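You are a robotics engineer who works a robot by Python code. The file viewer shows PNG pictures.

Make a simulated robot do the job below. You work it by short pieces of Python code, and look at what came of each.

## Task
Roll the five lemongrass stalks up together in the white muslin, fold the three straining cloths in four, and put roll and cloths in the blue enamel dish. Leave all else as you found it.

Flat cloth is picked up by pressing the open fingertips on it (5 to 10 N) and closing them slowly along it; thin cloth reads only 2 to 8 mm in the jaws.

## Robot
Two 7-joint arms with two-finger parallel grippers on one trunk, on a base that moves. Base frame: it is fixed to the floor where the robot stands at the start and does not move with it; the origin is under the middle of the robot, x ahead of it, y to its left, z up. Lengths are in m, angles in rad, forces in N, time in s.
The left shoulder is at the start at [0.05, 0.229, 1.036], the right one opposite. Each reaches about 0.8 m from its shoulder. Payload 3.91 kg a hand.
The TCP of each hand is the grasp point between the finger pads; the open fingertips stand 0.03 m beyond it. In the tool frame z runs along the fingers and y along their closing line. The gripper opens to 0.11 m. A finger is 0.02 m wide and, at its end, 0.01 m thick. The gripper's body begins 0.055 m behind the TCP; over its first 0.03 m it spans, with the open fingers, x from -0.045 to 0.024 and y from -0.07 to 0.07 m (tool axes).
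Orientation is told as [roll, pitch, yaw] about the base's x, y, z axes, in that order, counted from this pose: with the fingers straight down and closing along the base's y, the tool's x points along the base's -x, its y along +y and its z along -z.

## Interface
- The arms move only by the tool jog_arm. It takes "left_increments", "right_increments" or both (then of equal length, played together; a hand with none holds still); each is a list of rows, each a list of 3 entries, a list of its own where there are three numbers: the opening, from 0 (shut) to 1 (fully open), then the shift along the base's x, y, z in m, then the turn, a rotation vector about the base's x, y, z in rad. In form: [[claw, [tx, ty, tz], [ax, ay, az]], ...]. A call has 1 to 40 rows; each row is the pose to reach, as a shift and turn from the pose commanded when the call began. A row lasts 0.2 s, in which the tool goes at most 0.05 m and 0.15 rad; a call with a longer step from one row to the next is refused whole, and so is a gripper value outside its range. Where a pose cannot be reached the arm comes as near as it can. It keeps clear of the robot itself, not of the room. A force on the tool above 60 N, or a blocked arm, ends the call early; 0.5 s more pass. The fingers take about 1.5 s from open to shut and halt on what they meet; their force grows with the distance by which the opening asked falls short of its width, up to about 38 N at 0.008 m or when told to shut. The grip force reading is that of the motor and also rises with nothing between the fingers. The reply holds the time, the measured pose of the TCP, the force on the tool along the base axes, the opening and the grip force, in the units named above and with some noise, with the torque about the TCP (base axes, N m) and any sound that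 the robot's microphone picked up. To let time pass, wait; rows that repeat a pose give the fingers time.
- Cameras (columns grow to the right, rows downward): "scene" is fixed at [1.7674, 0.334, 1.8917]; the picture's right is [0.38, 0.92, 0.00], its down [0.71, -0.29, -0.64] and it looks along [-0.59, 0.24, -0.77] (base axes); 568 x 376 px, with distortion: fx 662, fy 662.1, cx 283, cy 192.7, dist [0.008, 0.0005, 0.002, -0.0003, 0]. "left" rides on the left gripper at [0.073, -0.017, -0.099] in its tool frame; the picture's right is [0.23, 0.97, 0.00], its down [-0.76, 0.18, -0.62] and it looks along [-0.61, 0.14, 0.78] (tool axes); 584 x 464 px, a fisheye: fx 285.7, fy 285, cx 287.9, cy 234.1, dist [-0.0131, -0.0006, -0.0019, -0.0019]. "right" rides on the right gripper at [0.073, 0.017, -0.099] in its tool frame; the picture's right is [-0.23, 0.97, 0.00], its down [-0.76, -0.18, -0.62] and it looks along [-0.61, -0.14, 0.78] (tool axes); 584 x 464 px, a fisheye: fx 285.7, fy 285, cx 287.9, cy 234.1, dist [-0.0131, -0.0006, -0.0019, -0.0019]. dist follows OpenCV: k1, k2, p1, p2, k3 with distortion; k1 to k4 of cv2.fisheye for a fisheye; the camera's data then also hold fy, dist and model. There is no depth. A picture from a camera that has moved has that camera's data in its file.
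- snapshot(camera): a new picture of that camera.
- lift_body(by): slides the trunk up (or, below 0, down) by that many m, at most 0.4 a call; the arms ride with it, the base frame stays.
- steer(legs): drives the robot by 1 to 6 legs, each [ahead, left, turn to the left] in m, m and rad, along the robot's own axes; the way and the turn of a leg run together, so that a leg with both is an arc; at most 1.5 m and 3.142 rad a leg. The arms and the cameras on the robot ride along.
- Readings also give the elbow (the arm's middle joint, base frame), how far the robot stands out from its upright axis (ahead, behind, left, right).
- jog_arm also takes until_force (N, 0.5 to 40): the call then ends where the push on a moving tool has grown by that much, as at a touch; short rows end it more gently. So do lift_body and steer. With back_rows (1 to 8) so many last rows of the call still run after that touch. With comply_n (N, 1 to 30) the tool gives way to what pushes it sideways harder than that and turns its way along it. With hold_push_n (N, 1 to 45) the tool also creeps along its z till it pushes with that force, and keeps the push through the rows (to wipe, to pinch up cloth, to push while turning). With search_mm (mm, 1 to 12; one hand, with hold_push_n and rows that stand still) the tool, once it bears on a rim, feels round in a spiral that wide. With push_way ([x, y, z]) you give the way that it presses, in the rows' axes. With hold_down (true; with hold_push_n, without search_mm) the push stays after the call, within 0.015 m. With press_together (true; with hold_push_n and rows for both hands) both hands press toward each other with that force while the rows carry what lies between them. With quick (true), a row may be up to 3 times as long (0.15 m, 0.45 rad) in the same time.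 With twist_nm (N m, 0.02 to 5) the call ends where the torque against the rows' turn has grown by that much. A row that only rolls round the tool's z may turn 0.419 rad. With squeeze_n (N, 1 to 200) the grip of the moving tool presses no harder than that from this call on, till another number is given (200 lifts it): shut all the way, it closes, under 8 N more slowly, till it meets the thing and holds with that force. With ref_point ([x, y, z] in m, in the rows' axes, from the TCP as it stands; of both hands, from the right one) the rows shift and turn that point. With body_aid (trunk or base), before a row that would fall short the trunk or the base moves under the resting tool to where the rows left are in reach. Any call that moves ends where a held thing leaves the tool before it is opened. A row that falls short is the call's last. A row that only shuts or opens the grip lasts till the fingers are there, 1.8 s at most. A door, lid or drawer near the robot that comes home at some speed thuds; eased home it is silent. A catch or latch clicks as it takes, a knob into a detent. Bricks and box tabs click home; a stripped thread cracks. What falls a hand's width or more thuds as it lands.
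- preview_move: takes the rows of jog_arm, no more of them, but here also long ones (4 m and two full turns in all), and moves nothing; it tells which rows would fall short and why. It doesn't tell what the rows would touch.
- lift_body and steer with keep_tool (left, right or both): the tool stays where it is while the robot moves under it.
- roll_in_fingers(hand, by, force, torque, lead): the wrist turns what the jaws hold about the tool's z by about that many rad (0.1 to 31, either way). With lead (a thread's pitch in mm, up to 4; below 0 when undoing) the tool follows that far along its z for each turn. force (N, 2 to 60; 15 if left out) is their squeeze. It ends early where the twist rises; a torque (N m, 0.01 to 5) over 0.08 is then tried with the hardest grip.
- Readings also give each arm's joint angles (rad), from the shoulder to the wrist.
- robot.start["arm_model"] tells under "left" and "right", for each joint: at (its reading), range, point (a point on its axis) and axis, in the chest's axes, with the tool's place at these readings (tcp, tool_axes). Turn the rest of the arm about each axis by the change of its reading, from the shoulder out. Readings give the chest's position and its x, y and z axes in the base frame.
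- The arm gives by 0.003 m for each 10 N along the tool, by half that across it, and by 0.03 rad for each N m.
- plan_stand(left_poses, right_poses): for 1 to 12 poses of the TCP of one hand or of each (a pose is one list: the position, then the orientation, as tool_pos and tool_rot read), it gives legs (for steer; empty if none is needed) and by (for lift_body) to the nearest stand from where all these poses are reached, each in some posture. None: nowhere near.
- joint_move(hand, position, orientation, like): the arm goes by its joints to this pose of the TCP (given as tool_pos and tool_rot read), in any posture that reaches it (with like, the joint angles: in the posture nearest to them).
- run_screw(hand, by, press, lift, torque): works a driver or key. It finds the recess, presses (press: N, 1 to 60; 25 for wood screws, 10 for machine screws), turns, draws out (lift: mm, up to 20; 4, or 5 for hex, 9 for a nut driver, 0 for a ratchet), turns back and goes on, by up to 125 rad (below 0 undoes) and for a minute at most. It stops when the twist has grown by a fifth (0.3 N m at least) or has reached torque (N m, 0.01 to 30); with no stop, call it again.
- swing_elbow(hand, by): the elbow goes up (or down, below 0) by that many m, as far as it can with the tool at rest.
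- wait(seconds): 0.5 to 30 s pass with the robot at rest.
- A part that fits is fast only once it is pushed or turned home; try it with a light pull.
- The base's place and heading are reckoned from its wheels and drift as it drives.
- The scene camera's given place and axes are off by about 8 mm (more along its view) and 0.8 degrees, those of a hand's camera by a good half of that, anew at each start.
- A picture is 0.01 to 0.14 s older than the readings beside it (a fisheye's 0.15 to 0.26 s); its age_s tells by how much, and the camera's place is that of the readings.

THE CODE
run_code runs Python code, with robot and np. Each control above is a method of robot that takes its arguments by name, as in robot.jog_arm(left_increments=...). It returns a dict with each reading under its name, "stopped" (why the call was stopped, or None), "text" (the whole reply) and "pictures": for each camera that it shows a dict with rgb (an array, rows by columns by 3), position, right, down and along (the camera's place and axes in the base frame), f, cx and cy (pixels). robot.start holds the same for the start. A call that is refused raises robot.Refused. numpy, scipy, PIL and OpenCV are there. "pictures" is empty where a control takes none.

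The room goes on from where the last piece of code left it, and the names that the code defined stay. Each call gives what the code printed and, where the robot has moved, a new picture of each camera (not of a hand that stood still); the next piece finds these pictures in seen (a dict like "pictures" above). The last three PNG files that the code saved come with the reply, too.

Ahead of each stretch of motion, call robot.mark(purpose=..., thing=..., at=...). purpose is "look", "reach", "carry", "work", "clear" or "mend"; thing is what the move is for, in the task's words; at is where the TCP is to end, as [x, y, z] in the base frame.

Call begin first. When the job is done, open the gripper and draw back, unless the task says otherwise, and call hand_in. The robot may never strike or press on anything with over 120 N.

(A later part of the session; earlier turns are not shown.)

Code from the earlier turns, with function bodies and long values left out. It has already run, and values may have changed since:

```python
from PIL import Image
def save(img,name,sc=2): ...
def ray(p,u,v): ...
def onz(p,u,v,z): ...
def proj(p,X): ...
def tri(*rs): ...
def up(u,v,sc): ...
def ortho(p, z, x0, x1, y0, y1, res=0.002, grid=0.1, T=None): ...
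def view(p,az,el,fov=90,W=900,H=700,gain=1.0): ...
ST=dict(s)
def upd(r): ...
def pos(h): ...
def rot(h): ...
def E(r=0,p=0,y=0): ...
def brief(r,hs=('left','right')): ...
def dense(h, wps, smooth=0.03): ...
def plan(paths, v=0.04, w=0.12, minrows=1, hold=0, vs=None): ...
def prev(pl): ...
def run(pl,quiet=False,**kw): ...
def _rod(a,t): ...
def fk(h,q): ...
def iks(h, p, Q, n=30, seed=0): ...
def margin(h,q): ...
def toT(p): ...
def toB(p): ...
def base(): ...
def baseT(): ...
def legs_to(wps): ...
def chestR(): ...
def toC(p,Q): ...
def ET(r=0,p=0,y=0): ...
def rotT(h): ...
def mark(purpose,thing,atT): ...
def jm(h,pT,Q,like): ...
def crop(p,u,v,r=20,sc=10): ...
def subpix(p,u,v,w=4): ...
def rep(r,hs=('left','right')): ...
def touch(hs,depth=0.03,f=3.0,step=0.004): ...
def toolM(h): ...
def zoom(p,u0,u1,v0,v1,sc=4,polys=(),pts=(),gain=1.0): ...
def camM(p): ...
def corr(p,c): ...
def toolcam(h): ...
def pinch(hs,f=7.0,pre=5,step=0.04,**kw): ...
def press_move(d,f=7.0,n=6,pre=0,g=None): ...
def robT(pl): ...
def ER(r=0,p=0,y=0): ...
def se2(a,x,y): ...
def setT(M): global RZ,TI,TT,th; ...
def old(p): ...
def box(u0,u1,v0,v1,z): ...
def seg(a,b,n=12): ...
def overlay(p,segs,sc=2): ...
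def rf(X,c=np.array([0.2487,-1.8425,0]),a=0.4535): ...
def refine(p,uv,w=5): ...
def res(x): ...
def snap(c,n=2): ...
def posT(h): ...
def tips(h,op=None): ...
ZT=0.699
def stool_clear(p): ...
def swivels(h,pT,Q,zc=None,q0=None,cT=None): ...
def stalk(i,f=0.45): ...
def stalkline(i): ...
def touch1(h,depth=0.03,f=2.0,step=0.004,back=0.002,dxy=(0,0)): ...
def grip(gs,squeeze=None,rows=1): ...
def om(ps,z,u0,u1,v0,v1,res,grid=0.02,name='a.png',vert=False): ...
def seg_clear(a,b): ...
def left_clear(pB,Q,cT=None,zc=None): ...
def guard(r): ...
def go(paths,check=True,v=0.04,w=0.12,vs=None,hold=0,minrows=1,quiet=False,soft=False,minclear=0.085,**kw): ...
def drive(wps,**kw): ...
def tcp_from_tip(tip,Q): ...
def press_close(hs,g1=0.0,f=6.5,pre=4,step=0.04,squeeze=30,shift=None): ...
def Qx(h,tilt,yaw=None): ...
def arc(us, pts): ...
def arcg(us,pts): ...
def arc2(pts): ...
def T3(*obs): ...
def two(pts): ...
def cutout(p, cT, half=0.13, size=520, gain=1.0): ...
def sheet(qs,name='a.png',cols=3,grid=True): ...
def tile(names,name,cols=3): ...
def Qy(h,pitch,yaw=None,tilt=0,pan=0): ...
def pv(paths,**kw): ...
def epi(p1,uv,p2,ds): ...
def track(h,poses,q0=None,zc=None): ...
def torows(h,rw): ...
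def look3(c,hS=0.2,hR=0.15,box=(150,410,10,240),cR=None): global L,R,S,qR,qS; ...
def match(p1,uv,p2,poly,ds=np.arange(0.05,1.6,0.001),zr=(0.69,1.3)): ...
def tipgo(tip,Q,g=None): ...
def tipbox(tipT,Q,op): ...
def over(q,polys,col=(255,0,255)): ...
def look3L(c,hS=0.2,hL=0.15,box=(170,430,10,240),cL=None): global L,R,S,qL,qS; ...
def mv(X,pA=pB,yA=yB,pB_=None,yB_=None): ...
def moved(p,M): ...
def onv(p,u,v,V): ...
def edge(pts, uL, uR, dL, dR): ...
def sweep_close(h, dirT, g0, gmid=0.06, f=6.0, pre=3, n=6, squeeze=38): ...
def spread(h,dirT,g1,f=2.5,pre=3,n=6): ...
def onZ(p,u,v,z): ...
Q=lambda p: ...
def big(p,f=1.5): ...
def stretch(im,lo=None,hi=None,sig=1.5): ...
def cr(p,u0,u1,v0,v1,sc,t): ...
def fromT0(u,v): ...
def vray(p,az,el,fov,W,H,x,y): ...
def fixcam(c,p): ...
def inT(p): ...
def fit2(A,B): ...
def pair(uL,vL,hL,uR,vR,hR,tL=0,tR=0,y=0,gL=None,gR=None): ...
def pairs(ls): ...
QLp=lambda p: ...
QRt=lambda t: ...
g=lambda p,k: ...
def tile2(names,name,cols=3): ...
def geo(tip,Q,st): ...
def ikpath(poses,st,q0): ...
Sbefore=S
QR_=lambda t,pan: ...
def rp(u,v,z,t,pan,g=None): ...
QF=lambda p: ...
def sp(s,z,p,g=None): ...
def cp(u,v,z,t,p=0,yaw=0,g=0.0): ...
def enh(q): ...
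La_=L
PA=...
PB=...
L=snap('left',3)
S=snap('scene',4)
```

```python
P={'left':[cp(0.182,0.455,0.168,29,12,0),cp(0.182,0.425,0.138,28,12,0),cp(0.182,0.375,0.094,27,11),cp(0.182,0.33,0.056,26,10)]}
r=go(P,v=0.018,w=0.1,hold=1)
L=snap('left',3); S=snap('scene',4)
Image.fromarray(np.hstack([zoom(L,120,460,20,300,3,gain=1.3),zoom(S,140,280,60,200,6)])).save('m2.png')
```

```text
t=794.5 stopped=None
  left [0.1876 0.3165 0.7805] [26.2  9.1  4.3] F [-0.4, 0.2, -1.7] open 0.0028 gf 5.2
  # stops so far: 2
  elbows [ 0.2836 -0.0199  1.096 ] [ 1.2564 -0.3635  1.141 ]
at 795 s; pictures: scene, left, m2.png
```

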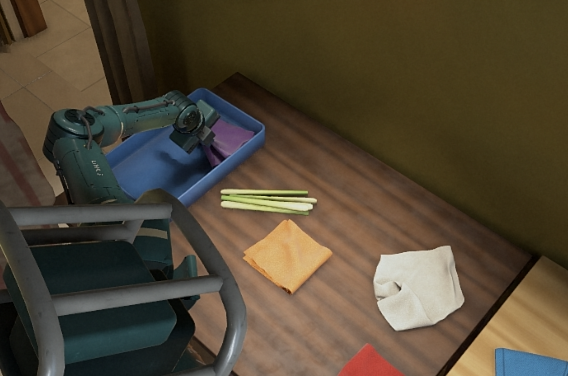

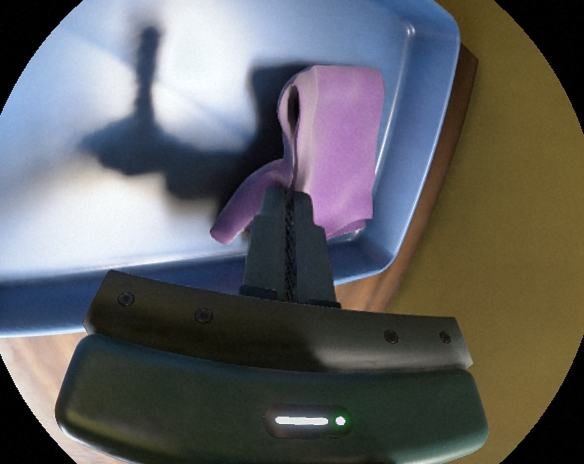

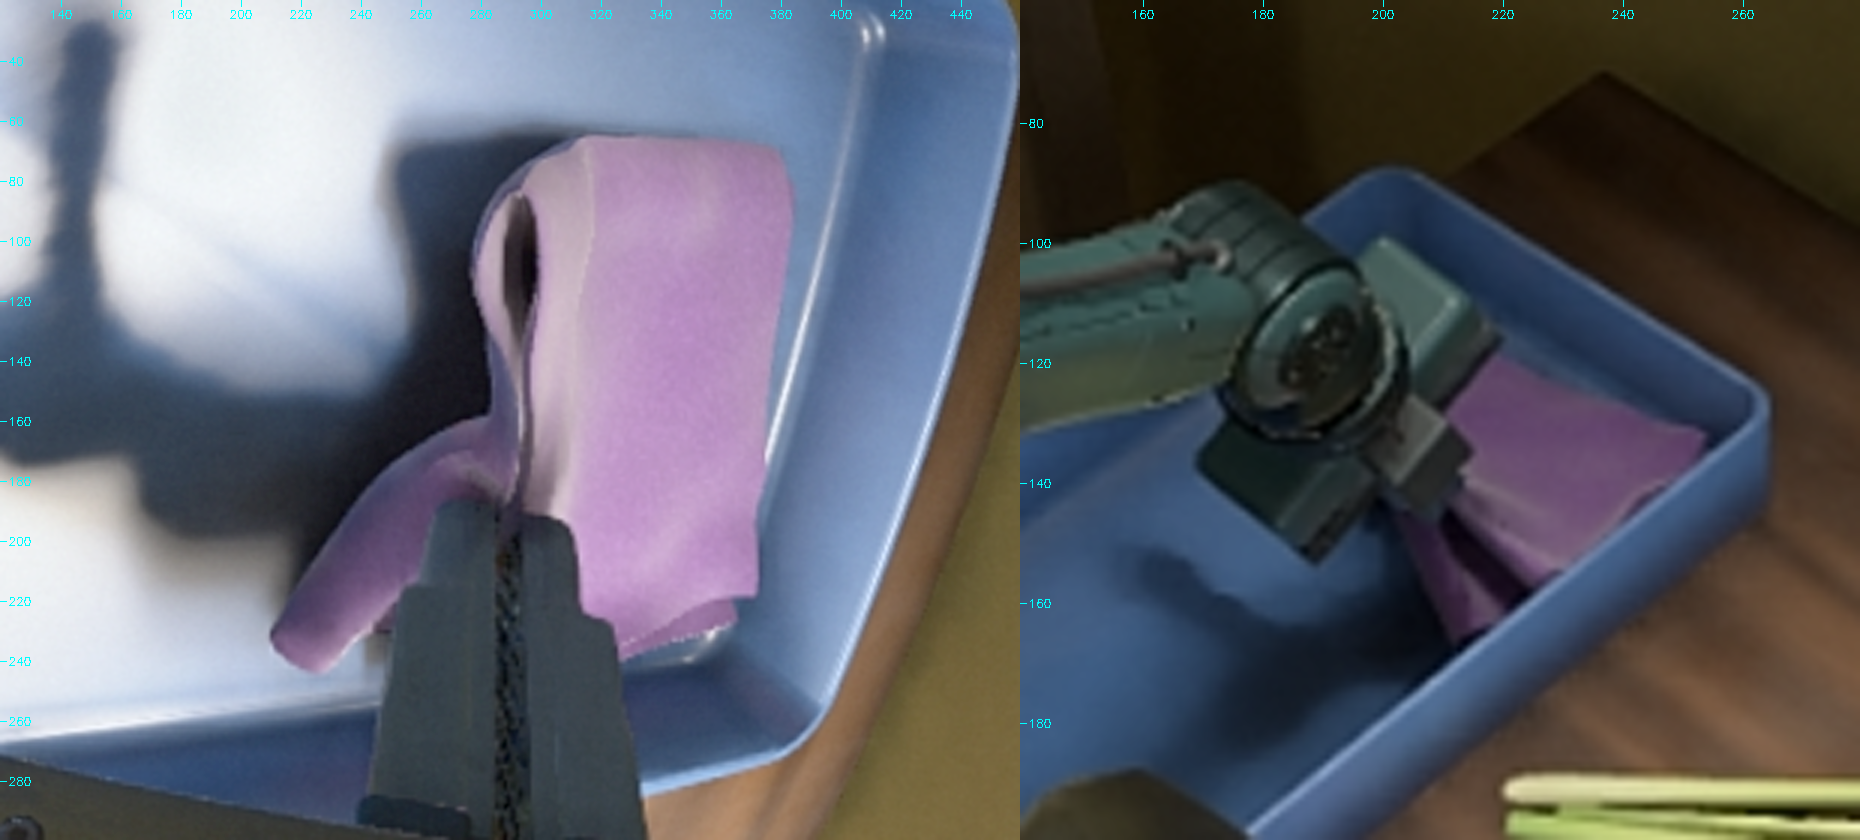

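```python
P={'left':[cp(0.182,0.319,0.036,24,10),cp(0.182,0.312,0.019,21,9)]}
r=go(P,v=0.01,w=0.1,hold=1)
L=snap('left',3); a=zoom(L,120,460,20,300,3,gain=1.3)
P={'left':[cp(0.182,0.308,0.021,20,9,0,0.17),cp(0.182,0.293,0.024,14,9,0,0.17),cp(0.182,0.283,0.034,11,9,0,0.17),cp(0.19,0.285,0.07,8,8,0,0.2),cp(0.215,0.30,0.11,5,8,0,0.2)]}
pv(P,vs=[0.002,0.01,0.01,0.02,0.03],w=0.08)
r=go(P,vs=[0.002,0.01,0.01,0.02,0.03],w=0.08,hold=1)
L=snap('left',4); S=snap('scene',4)
Image.fromarray(np.hstack([a,zoom(L,160,500,0,280,3,gain=1.0)])).save('m2.png')
om([L,S],ZT+0.006,0.06,0.30,0.22,0.48,0.0004,0.02,'m1.png')
```

```text
t=795.9 stopped=None
  left [0.1868 0.3018 0.7461] [21.4  8.4  3.2] F [-0.5, 0.2, -1.8] open 0.0028 gf 5.5
  # stops so far: 2
  elbows [ 0.2905 -0.0051  1.087 ] [ 1.2564 -0.3635  1.141 ]
10 rows; clear 0.11557826533969638 | every row is in reach
t=798.3 stopped=None
  left [0.2188 0.2977 0.8394] [4.8 8.1 1. ] F [-0.4, 0.0, -1.7] open 0.0218 gf 0.0
  # stops so far: 2
  elbows [ 0.2883 -0.0013  1.1201] [ 1.2564 -0.3635  1.141 ]
at 798 s; pictures: scene, left, m1.png
```

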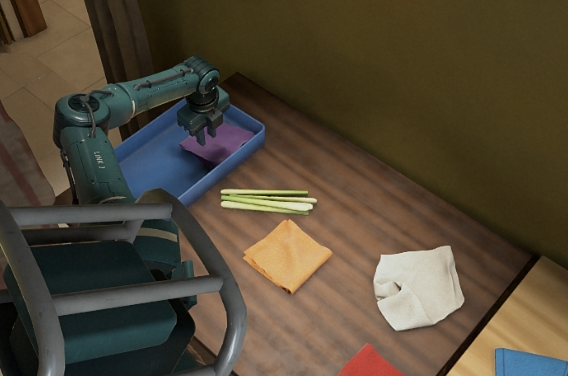

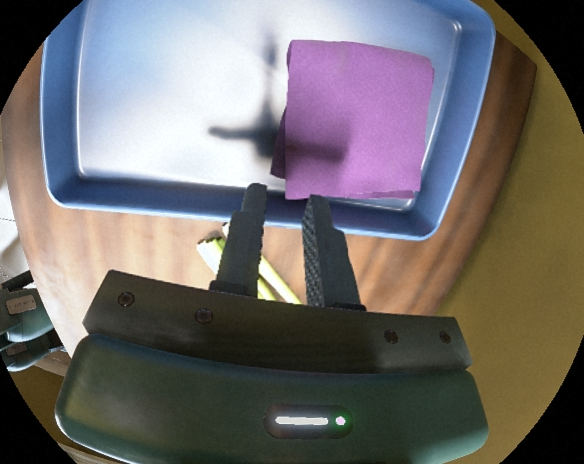

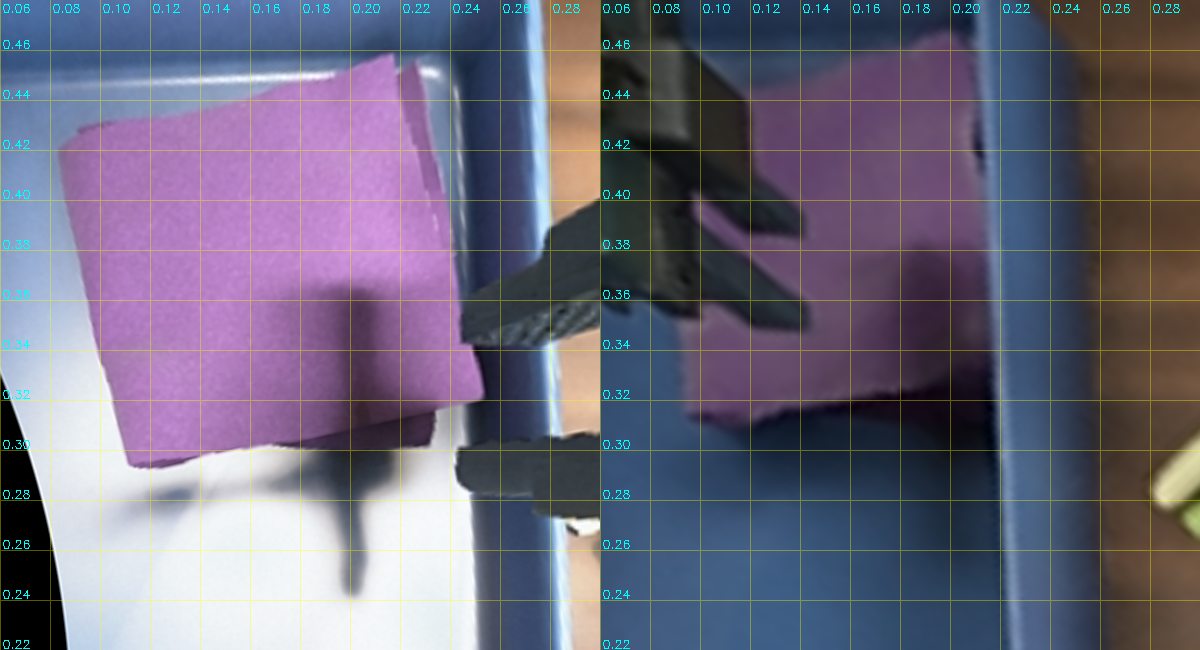

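```python
mark('mend','the blue enamel dish: back to its place',(0.263,0.278,0.765))
P={'left':[cp(0.222,0.28,0.06,3,4,0,0.05),cp(0.226,0.278,0.036,3,3,0,0.03),cp(0.262,0.278,0.036,3,3,0,0.03)]}
pv(P,vs=[0.025,0.015,0.008])
r=go(P,vs=[0.025,0.015,0.008],hold=1)
mark('reach','straining cloth (red)',(0.84,0.09,0.737))
P={'left':[cp(0.256,0.28,0.06,3,3,0,0.1),cp(0.27,0.285,0.11,3,3,0,0.2),cp(0.50,0.29,0.13,0,0,0,0.4),cp(0.78,0.14,0.12,4,0,0,0.42),cp(0.835,0.095,0.075,6,0,0,0.42)]}
pv(P)
r=go(P,vs=[0.015,0.03,0.045,0.045,0.03],hold=1)
print(ST['left_joint angles'])
L=snap('left',4); S=snap('scene',4)
om([L],ZT+0.005,0.72,0.96,0.02,0.26,0.0003,0.01,'m1.png')
Image.fromarray(zoom(L,160,500,20,300,4,gain=1.0)).save('m2.png')
om([Sbefore,S],ZT+0.057,-0.02,0.36,0.05,0.55,0.0007,0.02,'m3.png')
```

```text
10 rows; clear 0.12477513313781588 | every row is in reach
t=800.7 stopped=None
  left [0.2633 0.2759 0.7646] [3.2 3.2 0.1] F [-1.6, -1.2, -1.9] open 0.0025 gf 0.1
  # stops so far: 2
  elbows [0.2929 0.0103 1.1121] [ 1.2563 -0.3636  1.1402]
19 rows; clear 0.11665181353688525 | every row is in reach
t=805.0 stopped=None
  left [0.836  0.0914 0.8031] [ 6.   0.  -0.1] F [-0.4, 0.3, -1.5] open 0.0462 gf 0.0
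  # stops so far: 2
  elbows [0.587  0.1942 1.107 ] [ 1.2564 -0.3638  1.141 ]
[1.485, 0.653, -1.984, 2.049, 1.183, -1.25, 0.557]
at 805 s; pictures: scene, left, m1.png, m2.png, m3.png
```

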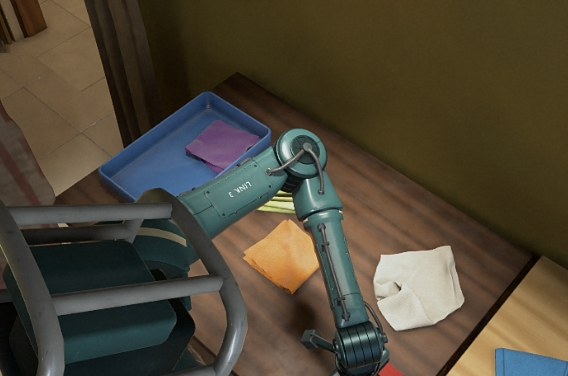

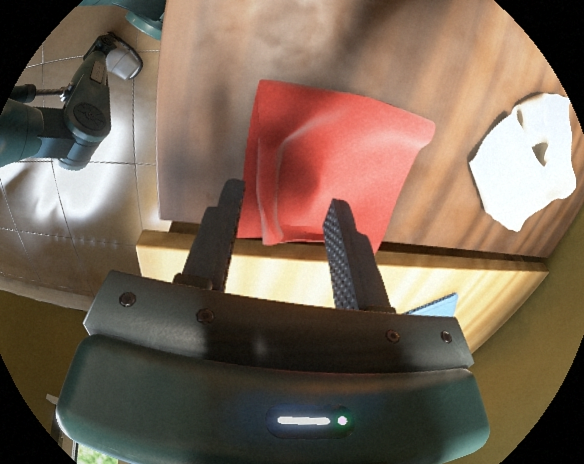

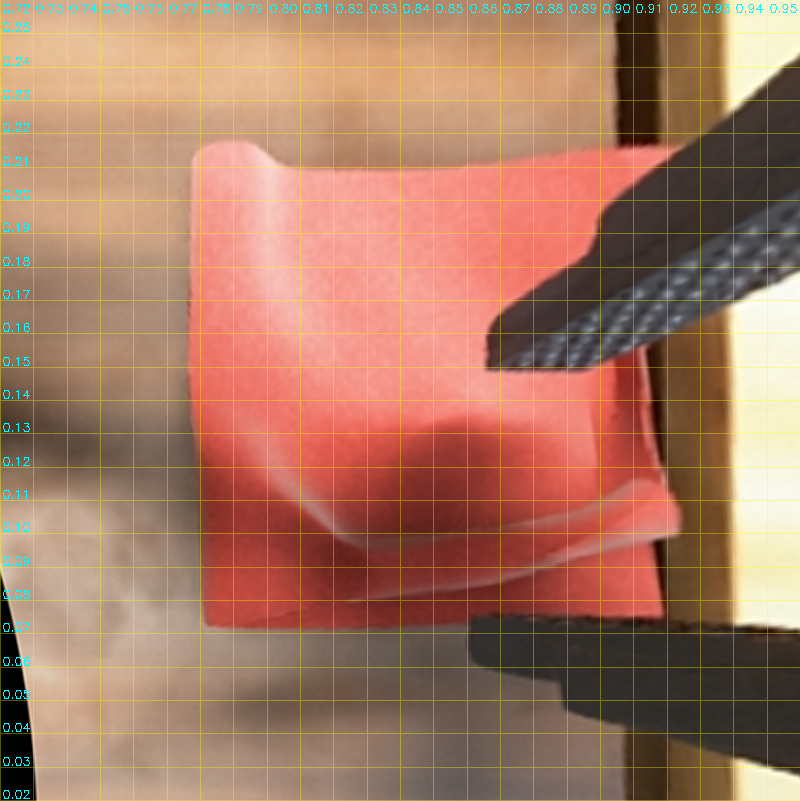

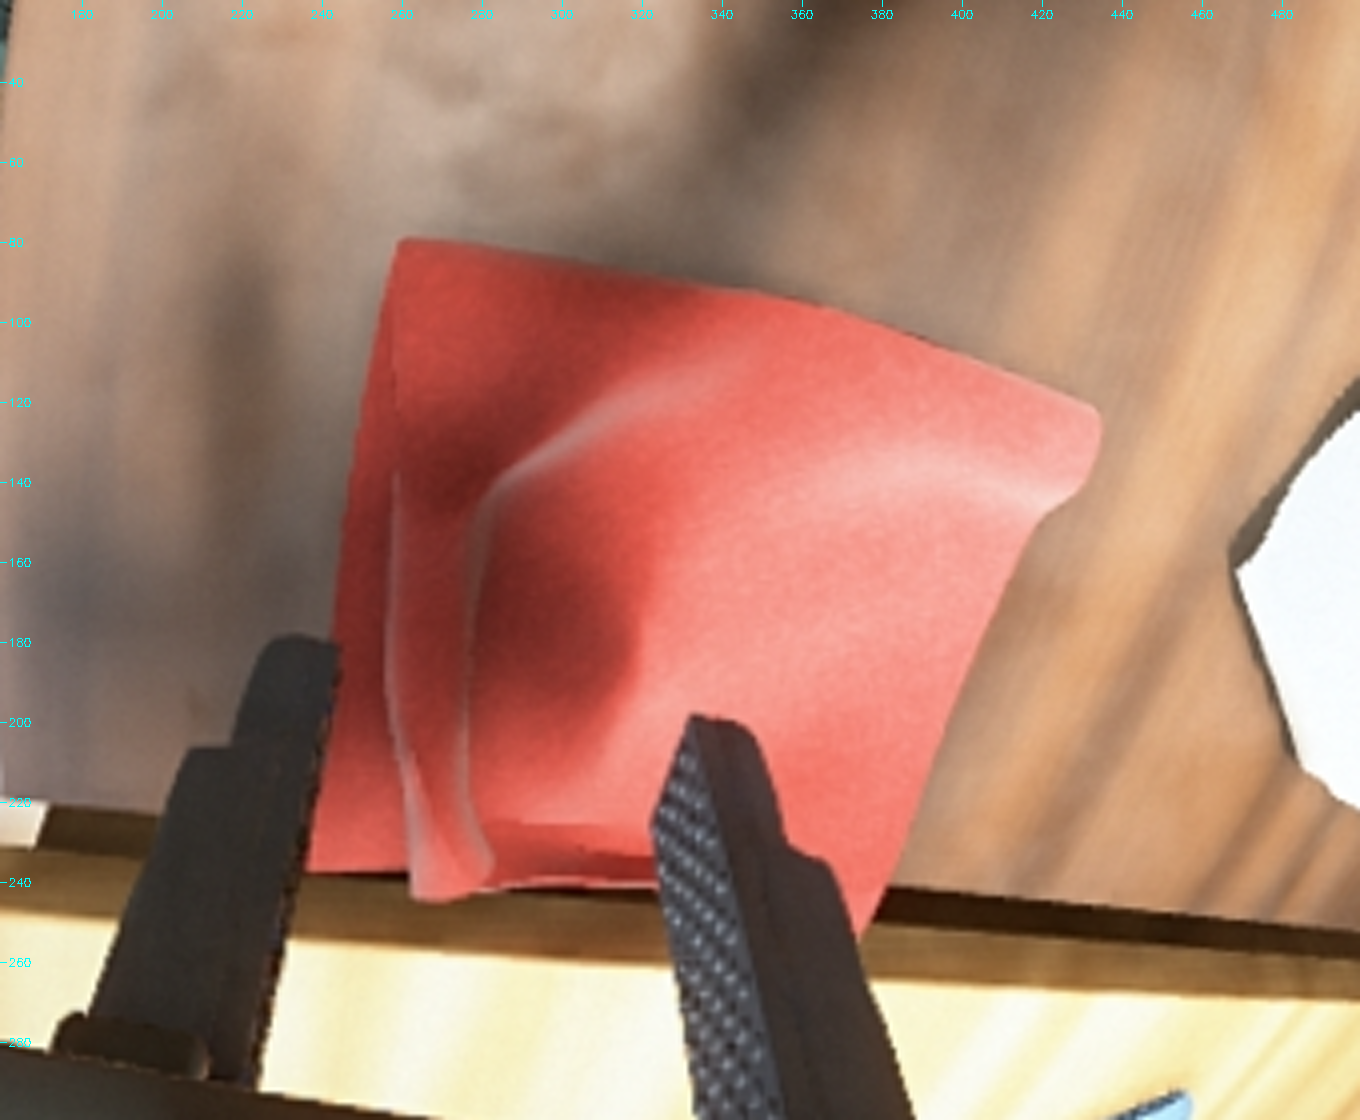

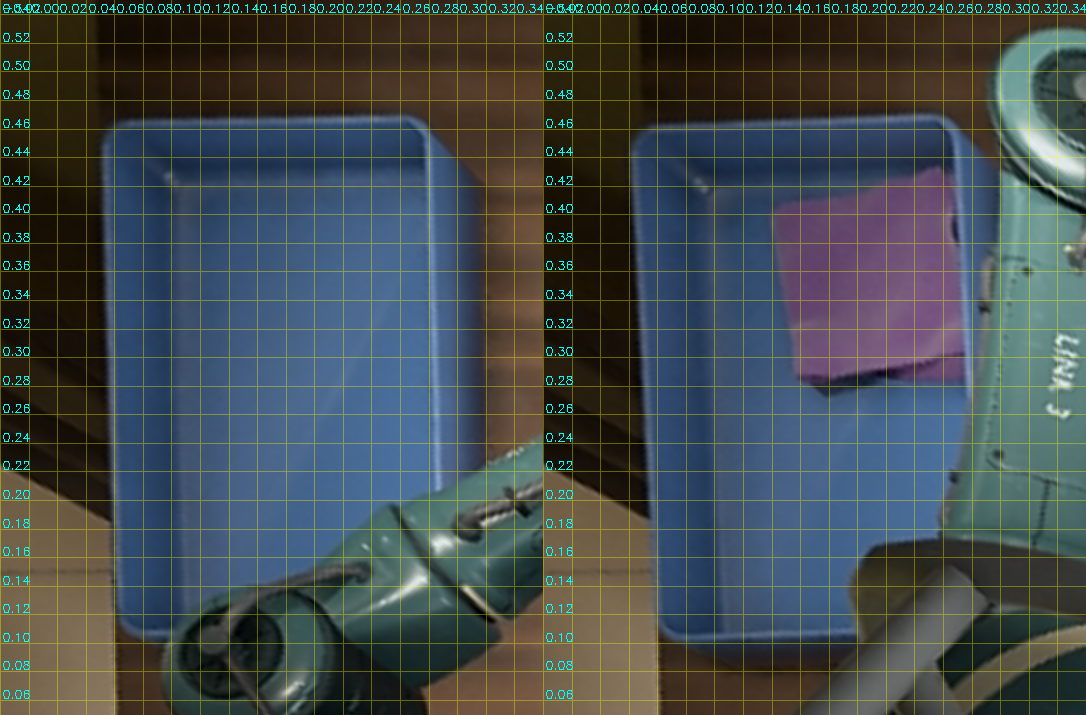

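```python
r=go({'left':[cp(0.843,0.0935,0.035,7,0,0,0.45),cp(0.843,0.0935,0.0115,7,0,0,0.45)]},vs=[0.022,0.012])
r=sweep_close('left',(0,1),0.45,pre=3,n=7)
L=snap('left',3); a=zoom(L,200,420,60,290,4,gain=1.3)
mark('carry','straining cloth (red)',(0.2,0.17,0.747))
r=go({'left':[cp(0.843,0.125,0.04,8,0,0,0.0),cp(0.843,0.135,0.065,8,0,0,0.0)]},v=0.012,hold=1)
L=snap('left',3); S=snap('scene',4)
Image.fromarray(np.hstack([a,zoom(L,200,420,60,290,4,gain=1.3)])).save('m2.png')
```

```text
t=806.5 stopped=None
  left [0.8417 0.0903 0.7407] [ 7.  -0.1 -0. ] F [-0.1, 0.0, -1.4] open 0.0493 gf 0.1
  # stops so far: 2
  elbows [0.604  0.1866 1.07  ] [ 1.2564 -0.3638  1.141 ]
t=809.0 stopped=None
  left [0.844  0.1122 0.7371] [ 6.9 -0.5 -0.3] F [1.9, -1.9, 9.2] open 0.0076 gf 29.5
  # stops so far: 2
t=810.7 stopped=None
  left [0.8413 0.1313 0.7888] [7.8 0.4 0.3] F [-0.5, -0.2, -1.8] open 0.0048 gf 37.9
  # stops so far: 2
  elbows [0.5823 0.1923 1.099 ] [ 1.2564 -0.3638  1.141 ]
at 811 s; pictures: scene, left, m2.png
```

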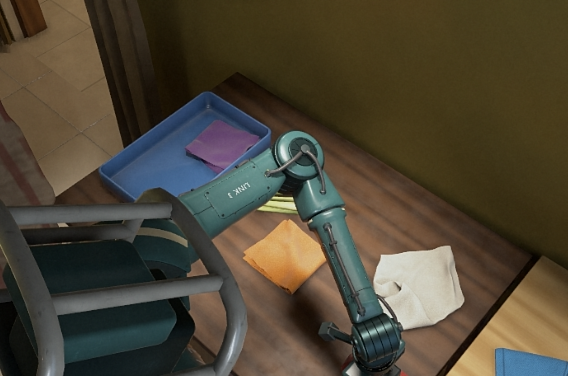

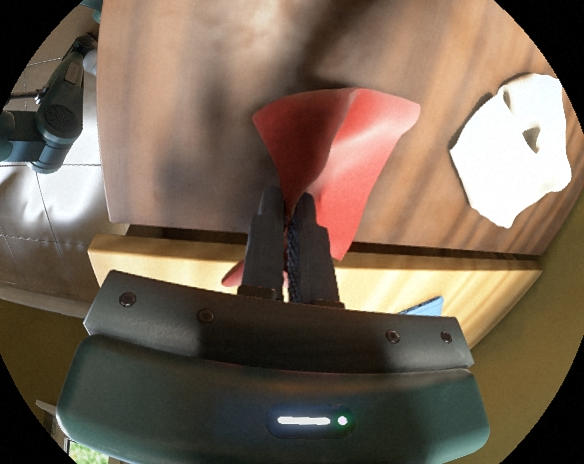

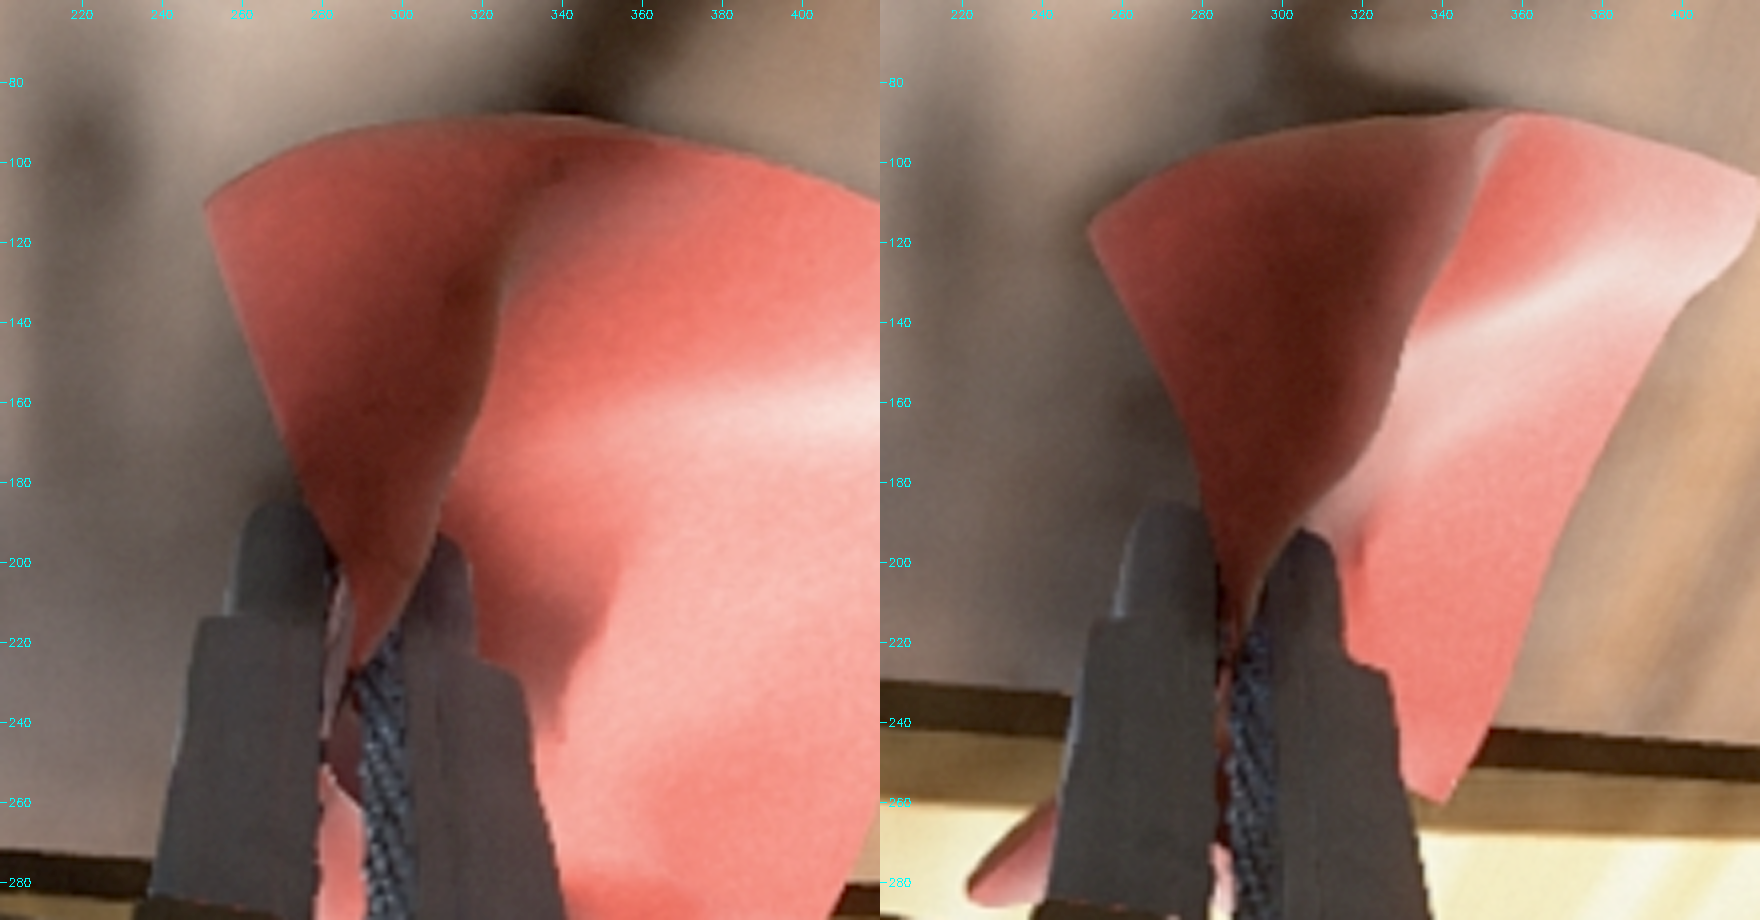

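```python
r=upd(robot.lift_body(by=0.065)); guard(r)
P={'left':[cp(0.80,0.17,0.195,8,0,0),cp(0.55,0.31,0.225,8,0,0),cp(0.30,0.35,0.228,10,2,0),cp(0.205,0.345,0.215,12,3,0),cp(0.205,0.335,0.18,12,3,0)]}
pv(P); 
r=go(P,vs=[0.03,0.04,0.04,0.028,0.018],hold=2)
print(ST['left_joint angles'])
L=snap('left',3); S=snap('scene',4)
Image.fromarray(np.hstack([zoom(L,120,460,20,300,3,gain=1.3),zoom(S,130,270,60,200,6)])).save('m2.png')
Pl={'left':[cp(0.205,0.315,0.15,12,3),cp(0.205,0.265,0.103,11,2),cp(0.205,0.205,0.055,9,1),cp(0.205,0.18,0.02,7,0),cp(0.205,0.155,0.028,2,0)]}
pv(Pl,v=0.018)
```

```text
21 rows; clear 0.13878302329226816 | every row is in reach
t=818.5 stopped=None
  left [0.2061 0.3286 0.9089] [12.1  3.   0.4] F [0.0, 0.1, -1.9] open 0.0048 gf 37.9
  # stops so far: 2
  elbows [0.2931 0.0089 1.173 ] [ 1.2565 -0.3636  1.208 ]
[1.843, 1.861, -2.103, 1.019, 1.637, -1.082, -1.768]
15 rows; clear 0.08766849321702049 | every row is in reach
at 819 s; pictures: scene, right, left, m2.png
```

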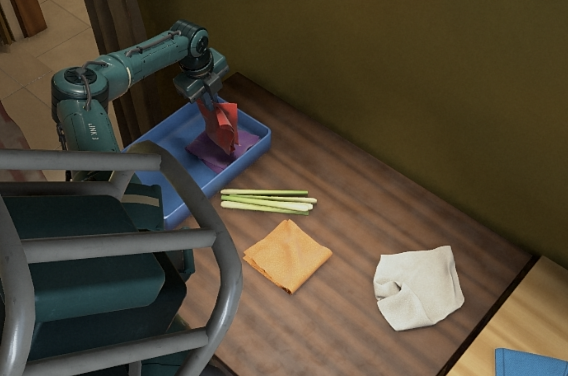

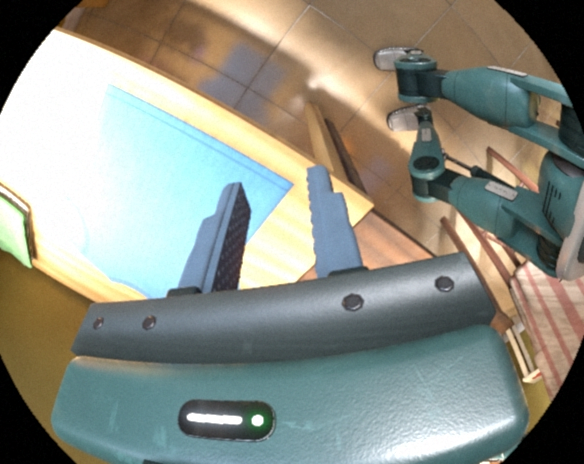

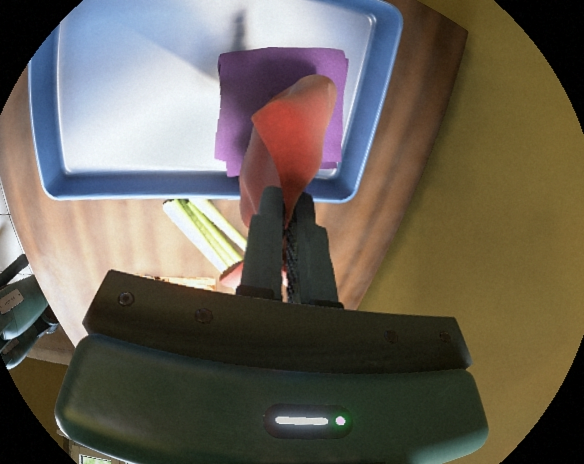

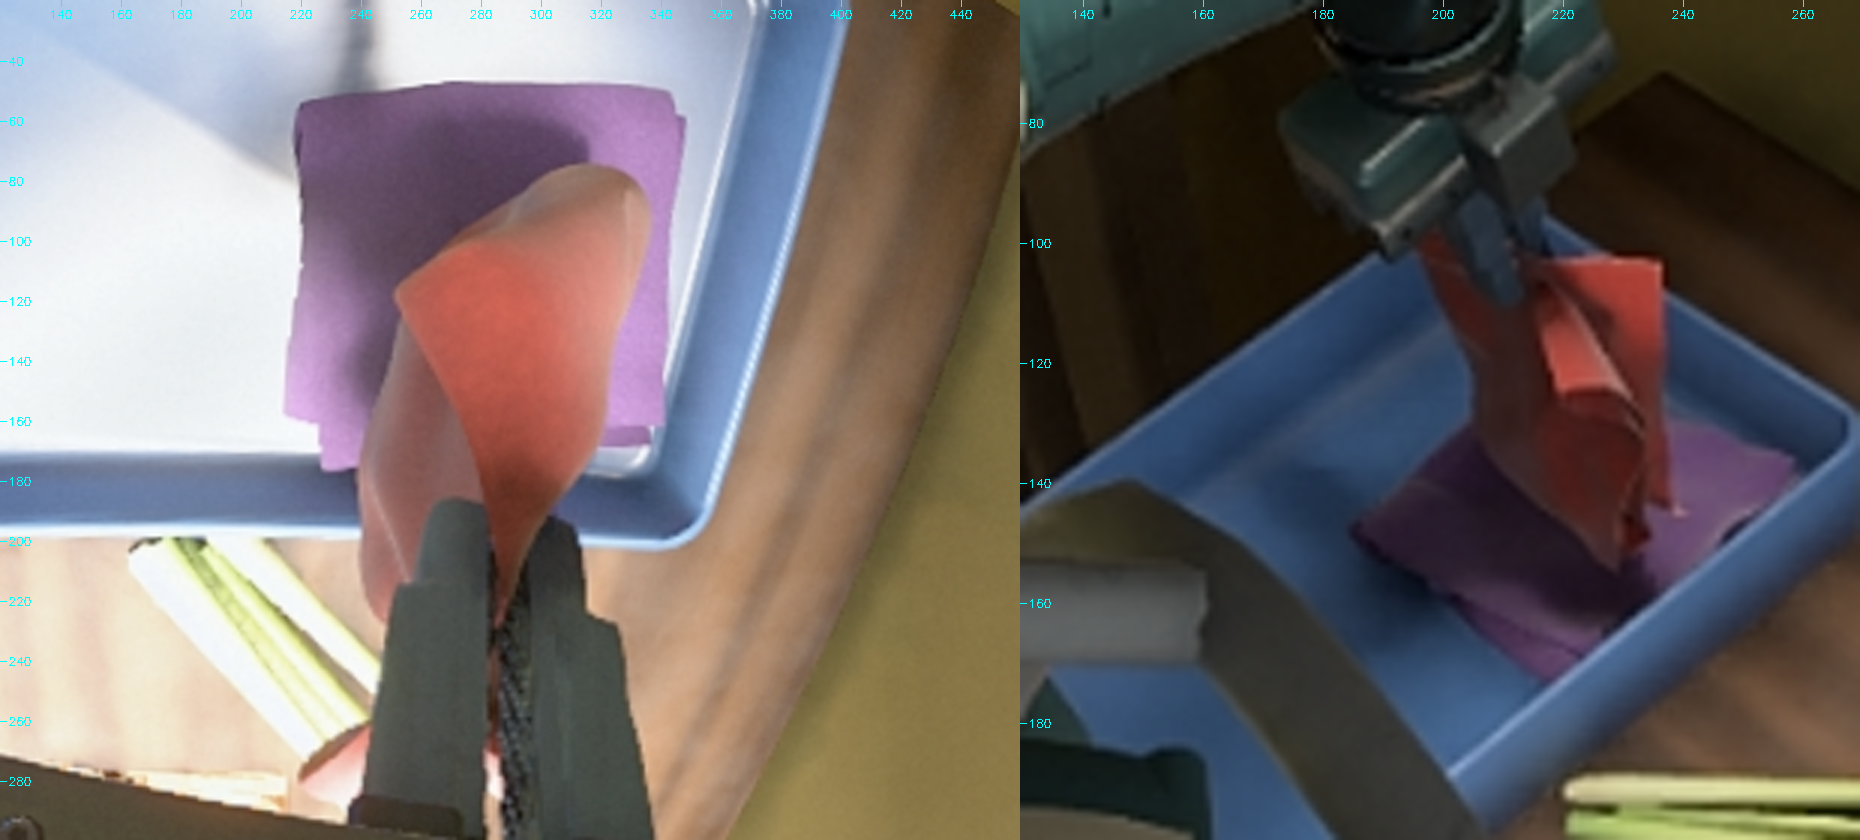

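```python
Pl={'left':[cp(0.205,0.335,0.138,11,2),cp(0.205,0.275,0.098,8,0),cp(0.205,0.215,0.058,5,-2)]}
pv(Pl,v=0.02)
r=go(Pl,v=0.02,hold=1)
print(ST['left_joint angles'])
L=snap('left',3); S=snap('scene',4)
Image.fromarray(np.hstack([zoom(L,120,460,20,300,3,gain=1.3),zoom(S,130,270,80,220,6)])).save('m2.png')
```

```text
11 rows; clear 0.10212999044409743 | every row is in reach
t=821.9 stopped=None
  left [0.2046 0.2127 0.7868] [ 5.2 -1.7 -0.1] F [-0.3, 0.1, -1.7] open 0.0048 gf 37.4
  # stops so far: 2
  elbows [ 0.2807 -0.0375  1.148 ] [ 1.2565 -0.3636  1.208 ]
[1.887, 2.016, -2.487, 1.119, 1.805, -0.871, -1.871]
at 822 s; pictures: scene, left, m2.png
```

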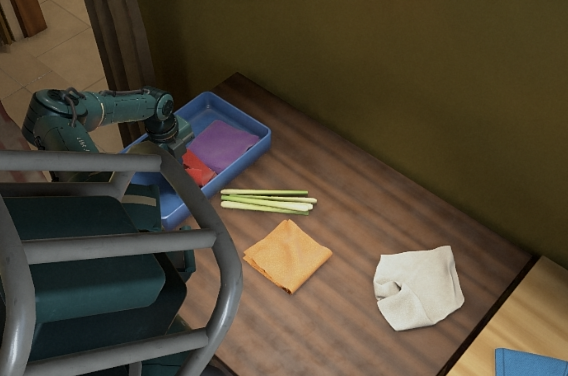

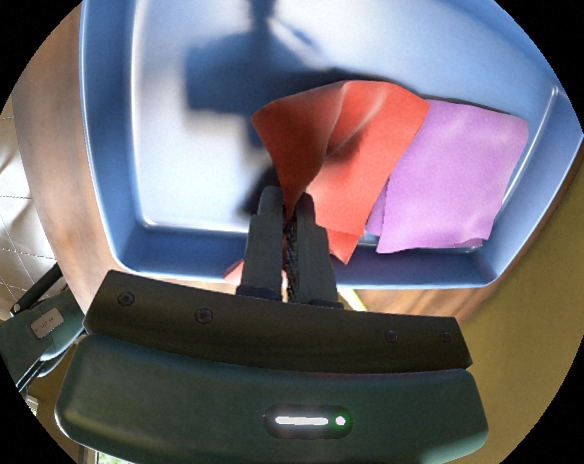

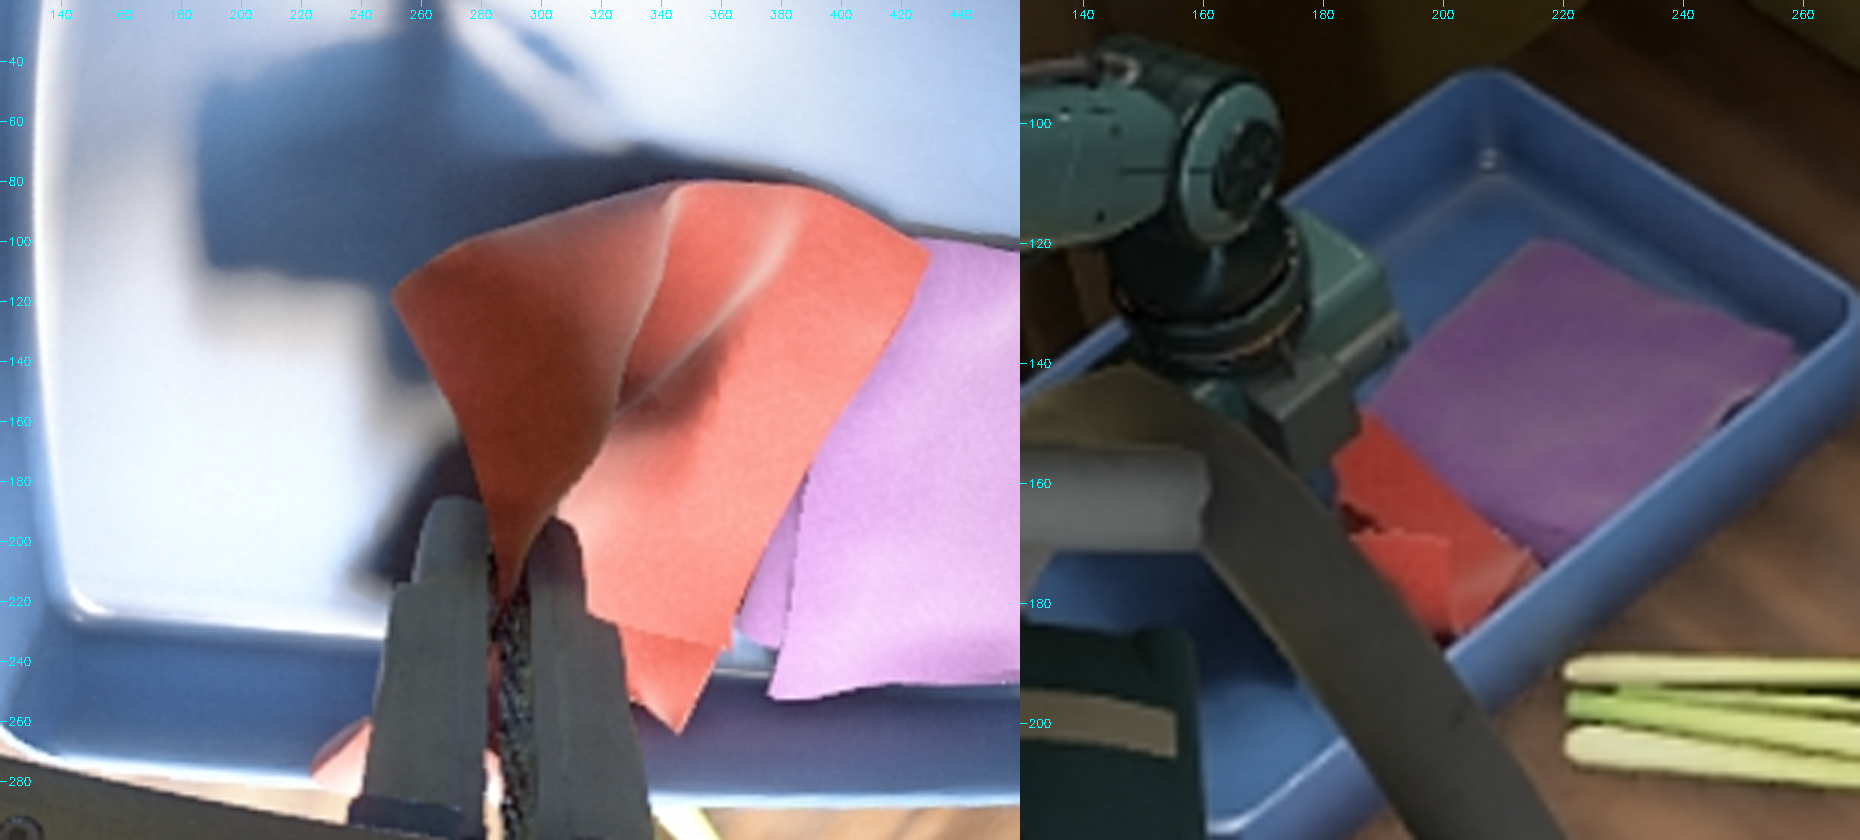

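```python
P={'left':[cp(0.205,0.199,0.036,4,-4),cp(0.205,0.191,0.016,3,-5)]}
r=go(P,v=0.01,w=0.1,hold=1)
L=snap('left',3); a=zoom(L,120,460,20,300,3,gain=1.3)
mark('clear','straining cloth (red)',(0.24,0.27,0.85))
P={'left':[cp(0.205,0.188,0.018,2,-5,0,0.17),cp(0.205,0.172,0.02,-2,-6,0,0.17),cp(0.205,0.158,0.023,-5,-7,0,0.17),cp(0.205,0.162,0.05,-7,-7,0,0.2),cp(0.21,0.20,0.09,-7,-5,0,0.2),cp(0.24,0.27,0.125,-4,0,0,0.25)]}
vs=[0.002,0.01,0.01,0.015,0.025,0.03]
pv(P,vs=vs,w=0.08)
r=go(P,vs=vs,w=0.08,hold=1)
L=snap('left',4); S=snap('scene',4)
Image.fromarray(np.hstack([a,zoom(L,120,460,0,280,3,gain=1.0)])).save('m2.png')
om([L,S],ZT+0.006,0.06,0.32,0.10,0.48,0.0005,0.02,'m1.png')
```

```text
t=823.6 stopped=None
  left [0.2022 0.1895 0.7454] [ 3.  -5.  -0.1] F [-0.4, 0.1, -0.4] open 0.0048 gf 37.8
  # stops so far: 2
  elbows [ 0.2943 -0.0561  1.087 ] [ 1.2565 -0.3636  1.208 ]
13 rows; clear 0.10479521835885673 | every row is in reach
t=826.7 stopped=None
  left [0.2392 0.2719 0.8536] [-4.2 -0.5  0.1] F [-0.1, -0.4, -1.6] open 0.0266 gf 0.0
  # stops so far: 2
  elbows [0.3015 0.0017 1.118 ] [ 1.2565 -0.3636  1.208 ]
at 827 s; pictures: scene, left, m1.png
```

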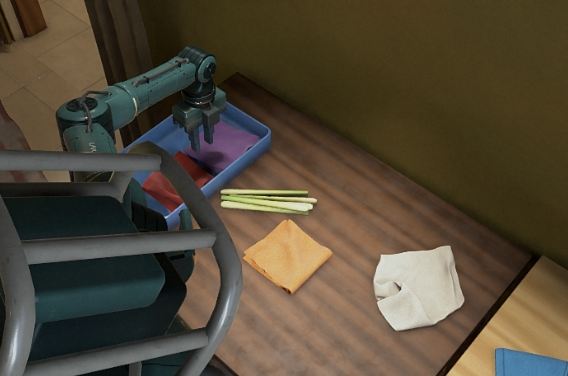

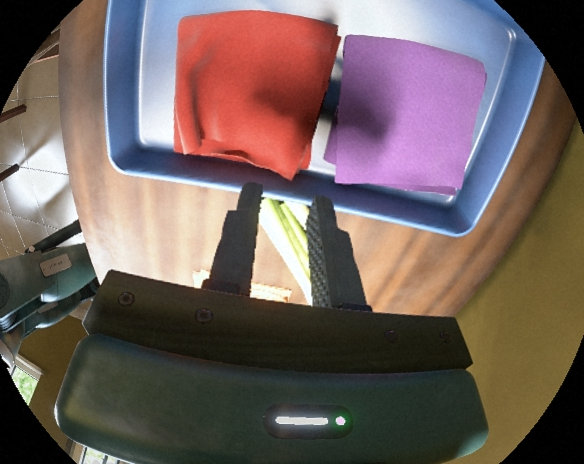

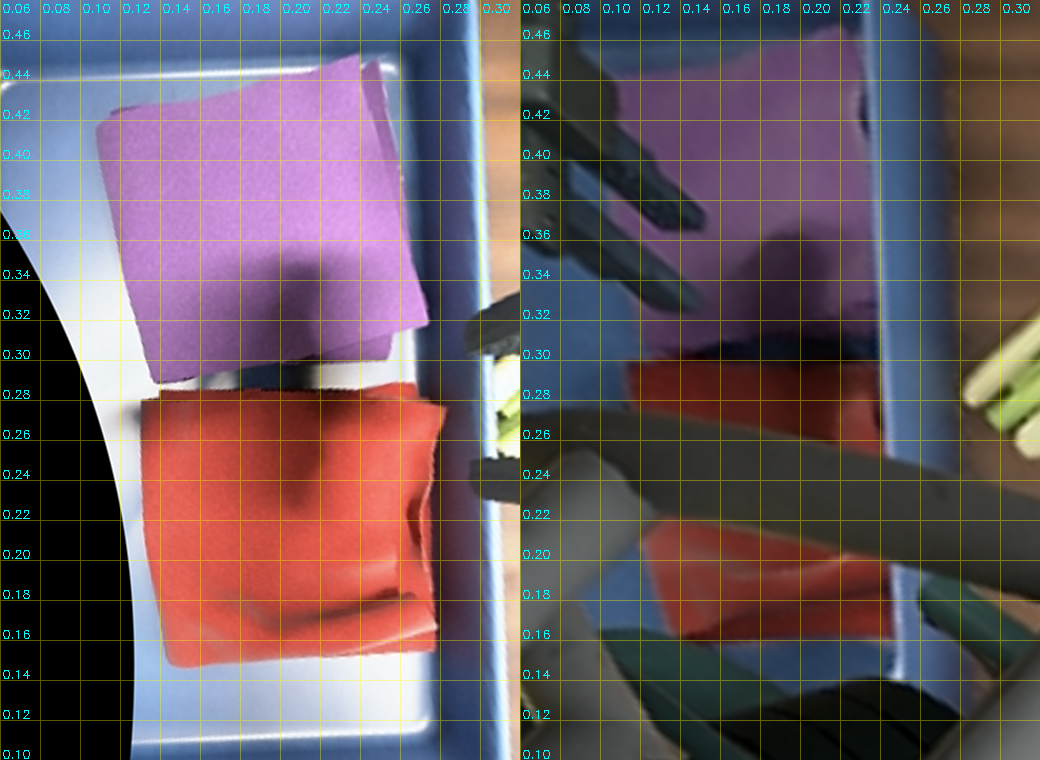

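```python
mark('mend','the white muslin: find its corners',(0.80,0.27,0.87))
P={'left':[cp(0.48,0.31,0.15,0,0,0,0.3),cp(0.80,0.28,0.15,0,0,0,0.3)]}
r=go(P,v=0.045,hold=1)
L=snap('left',4); S=snap('scene',8)
om([L,S],ZT+0.008,0.62,0.92,0.22,0.52,0.0004,0.02,'m1.png')
c=[0.77,0.37,ZT+0.012]
qL=cutout(L,c,0.14,800,0.55); qS=cutout(S,c,0.14,800,0.8)
sheet([qL,qS],'m2.png',2)
```

```text
t=829.9 stopped=None
  left [0.8014 0.2803 0.8791] [0.1 0.4 0.1] F [-0.3, -0.3, -1.7] open 0.0328 gf 0.1
  # stops so far: 2
  elbows [0.5463 0.1939 1.1991] [ 1.2566 -0.3635  1.2091]
at 830 s; pictures: scene, left, m1.png, m2.png
```

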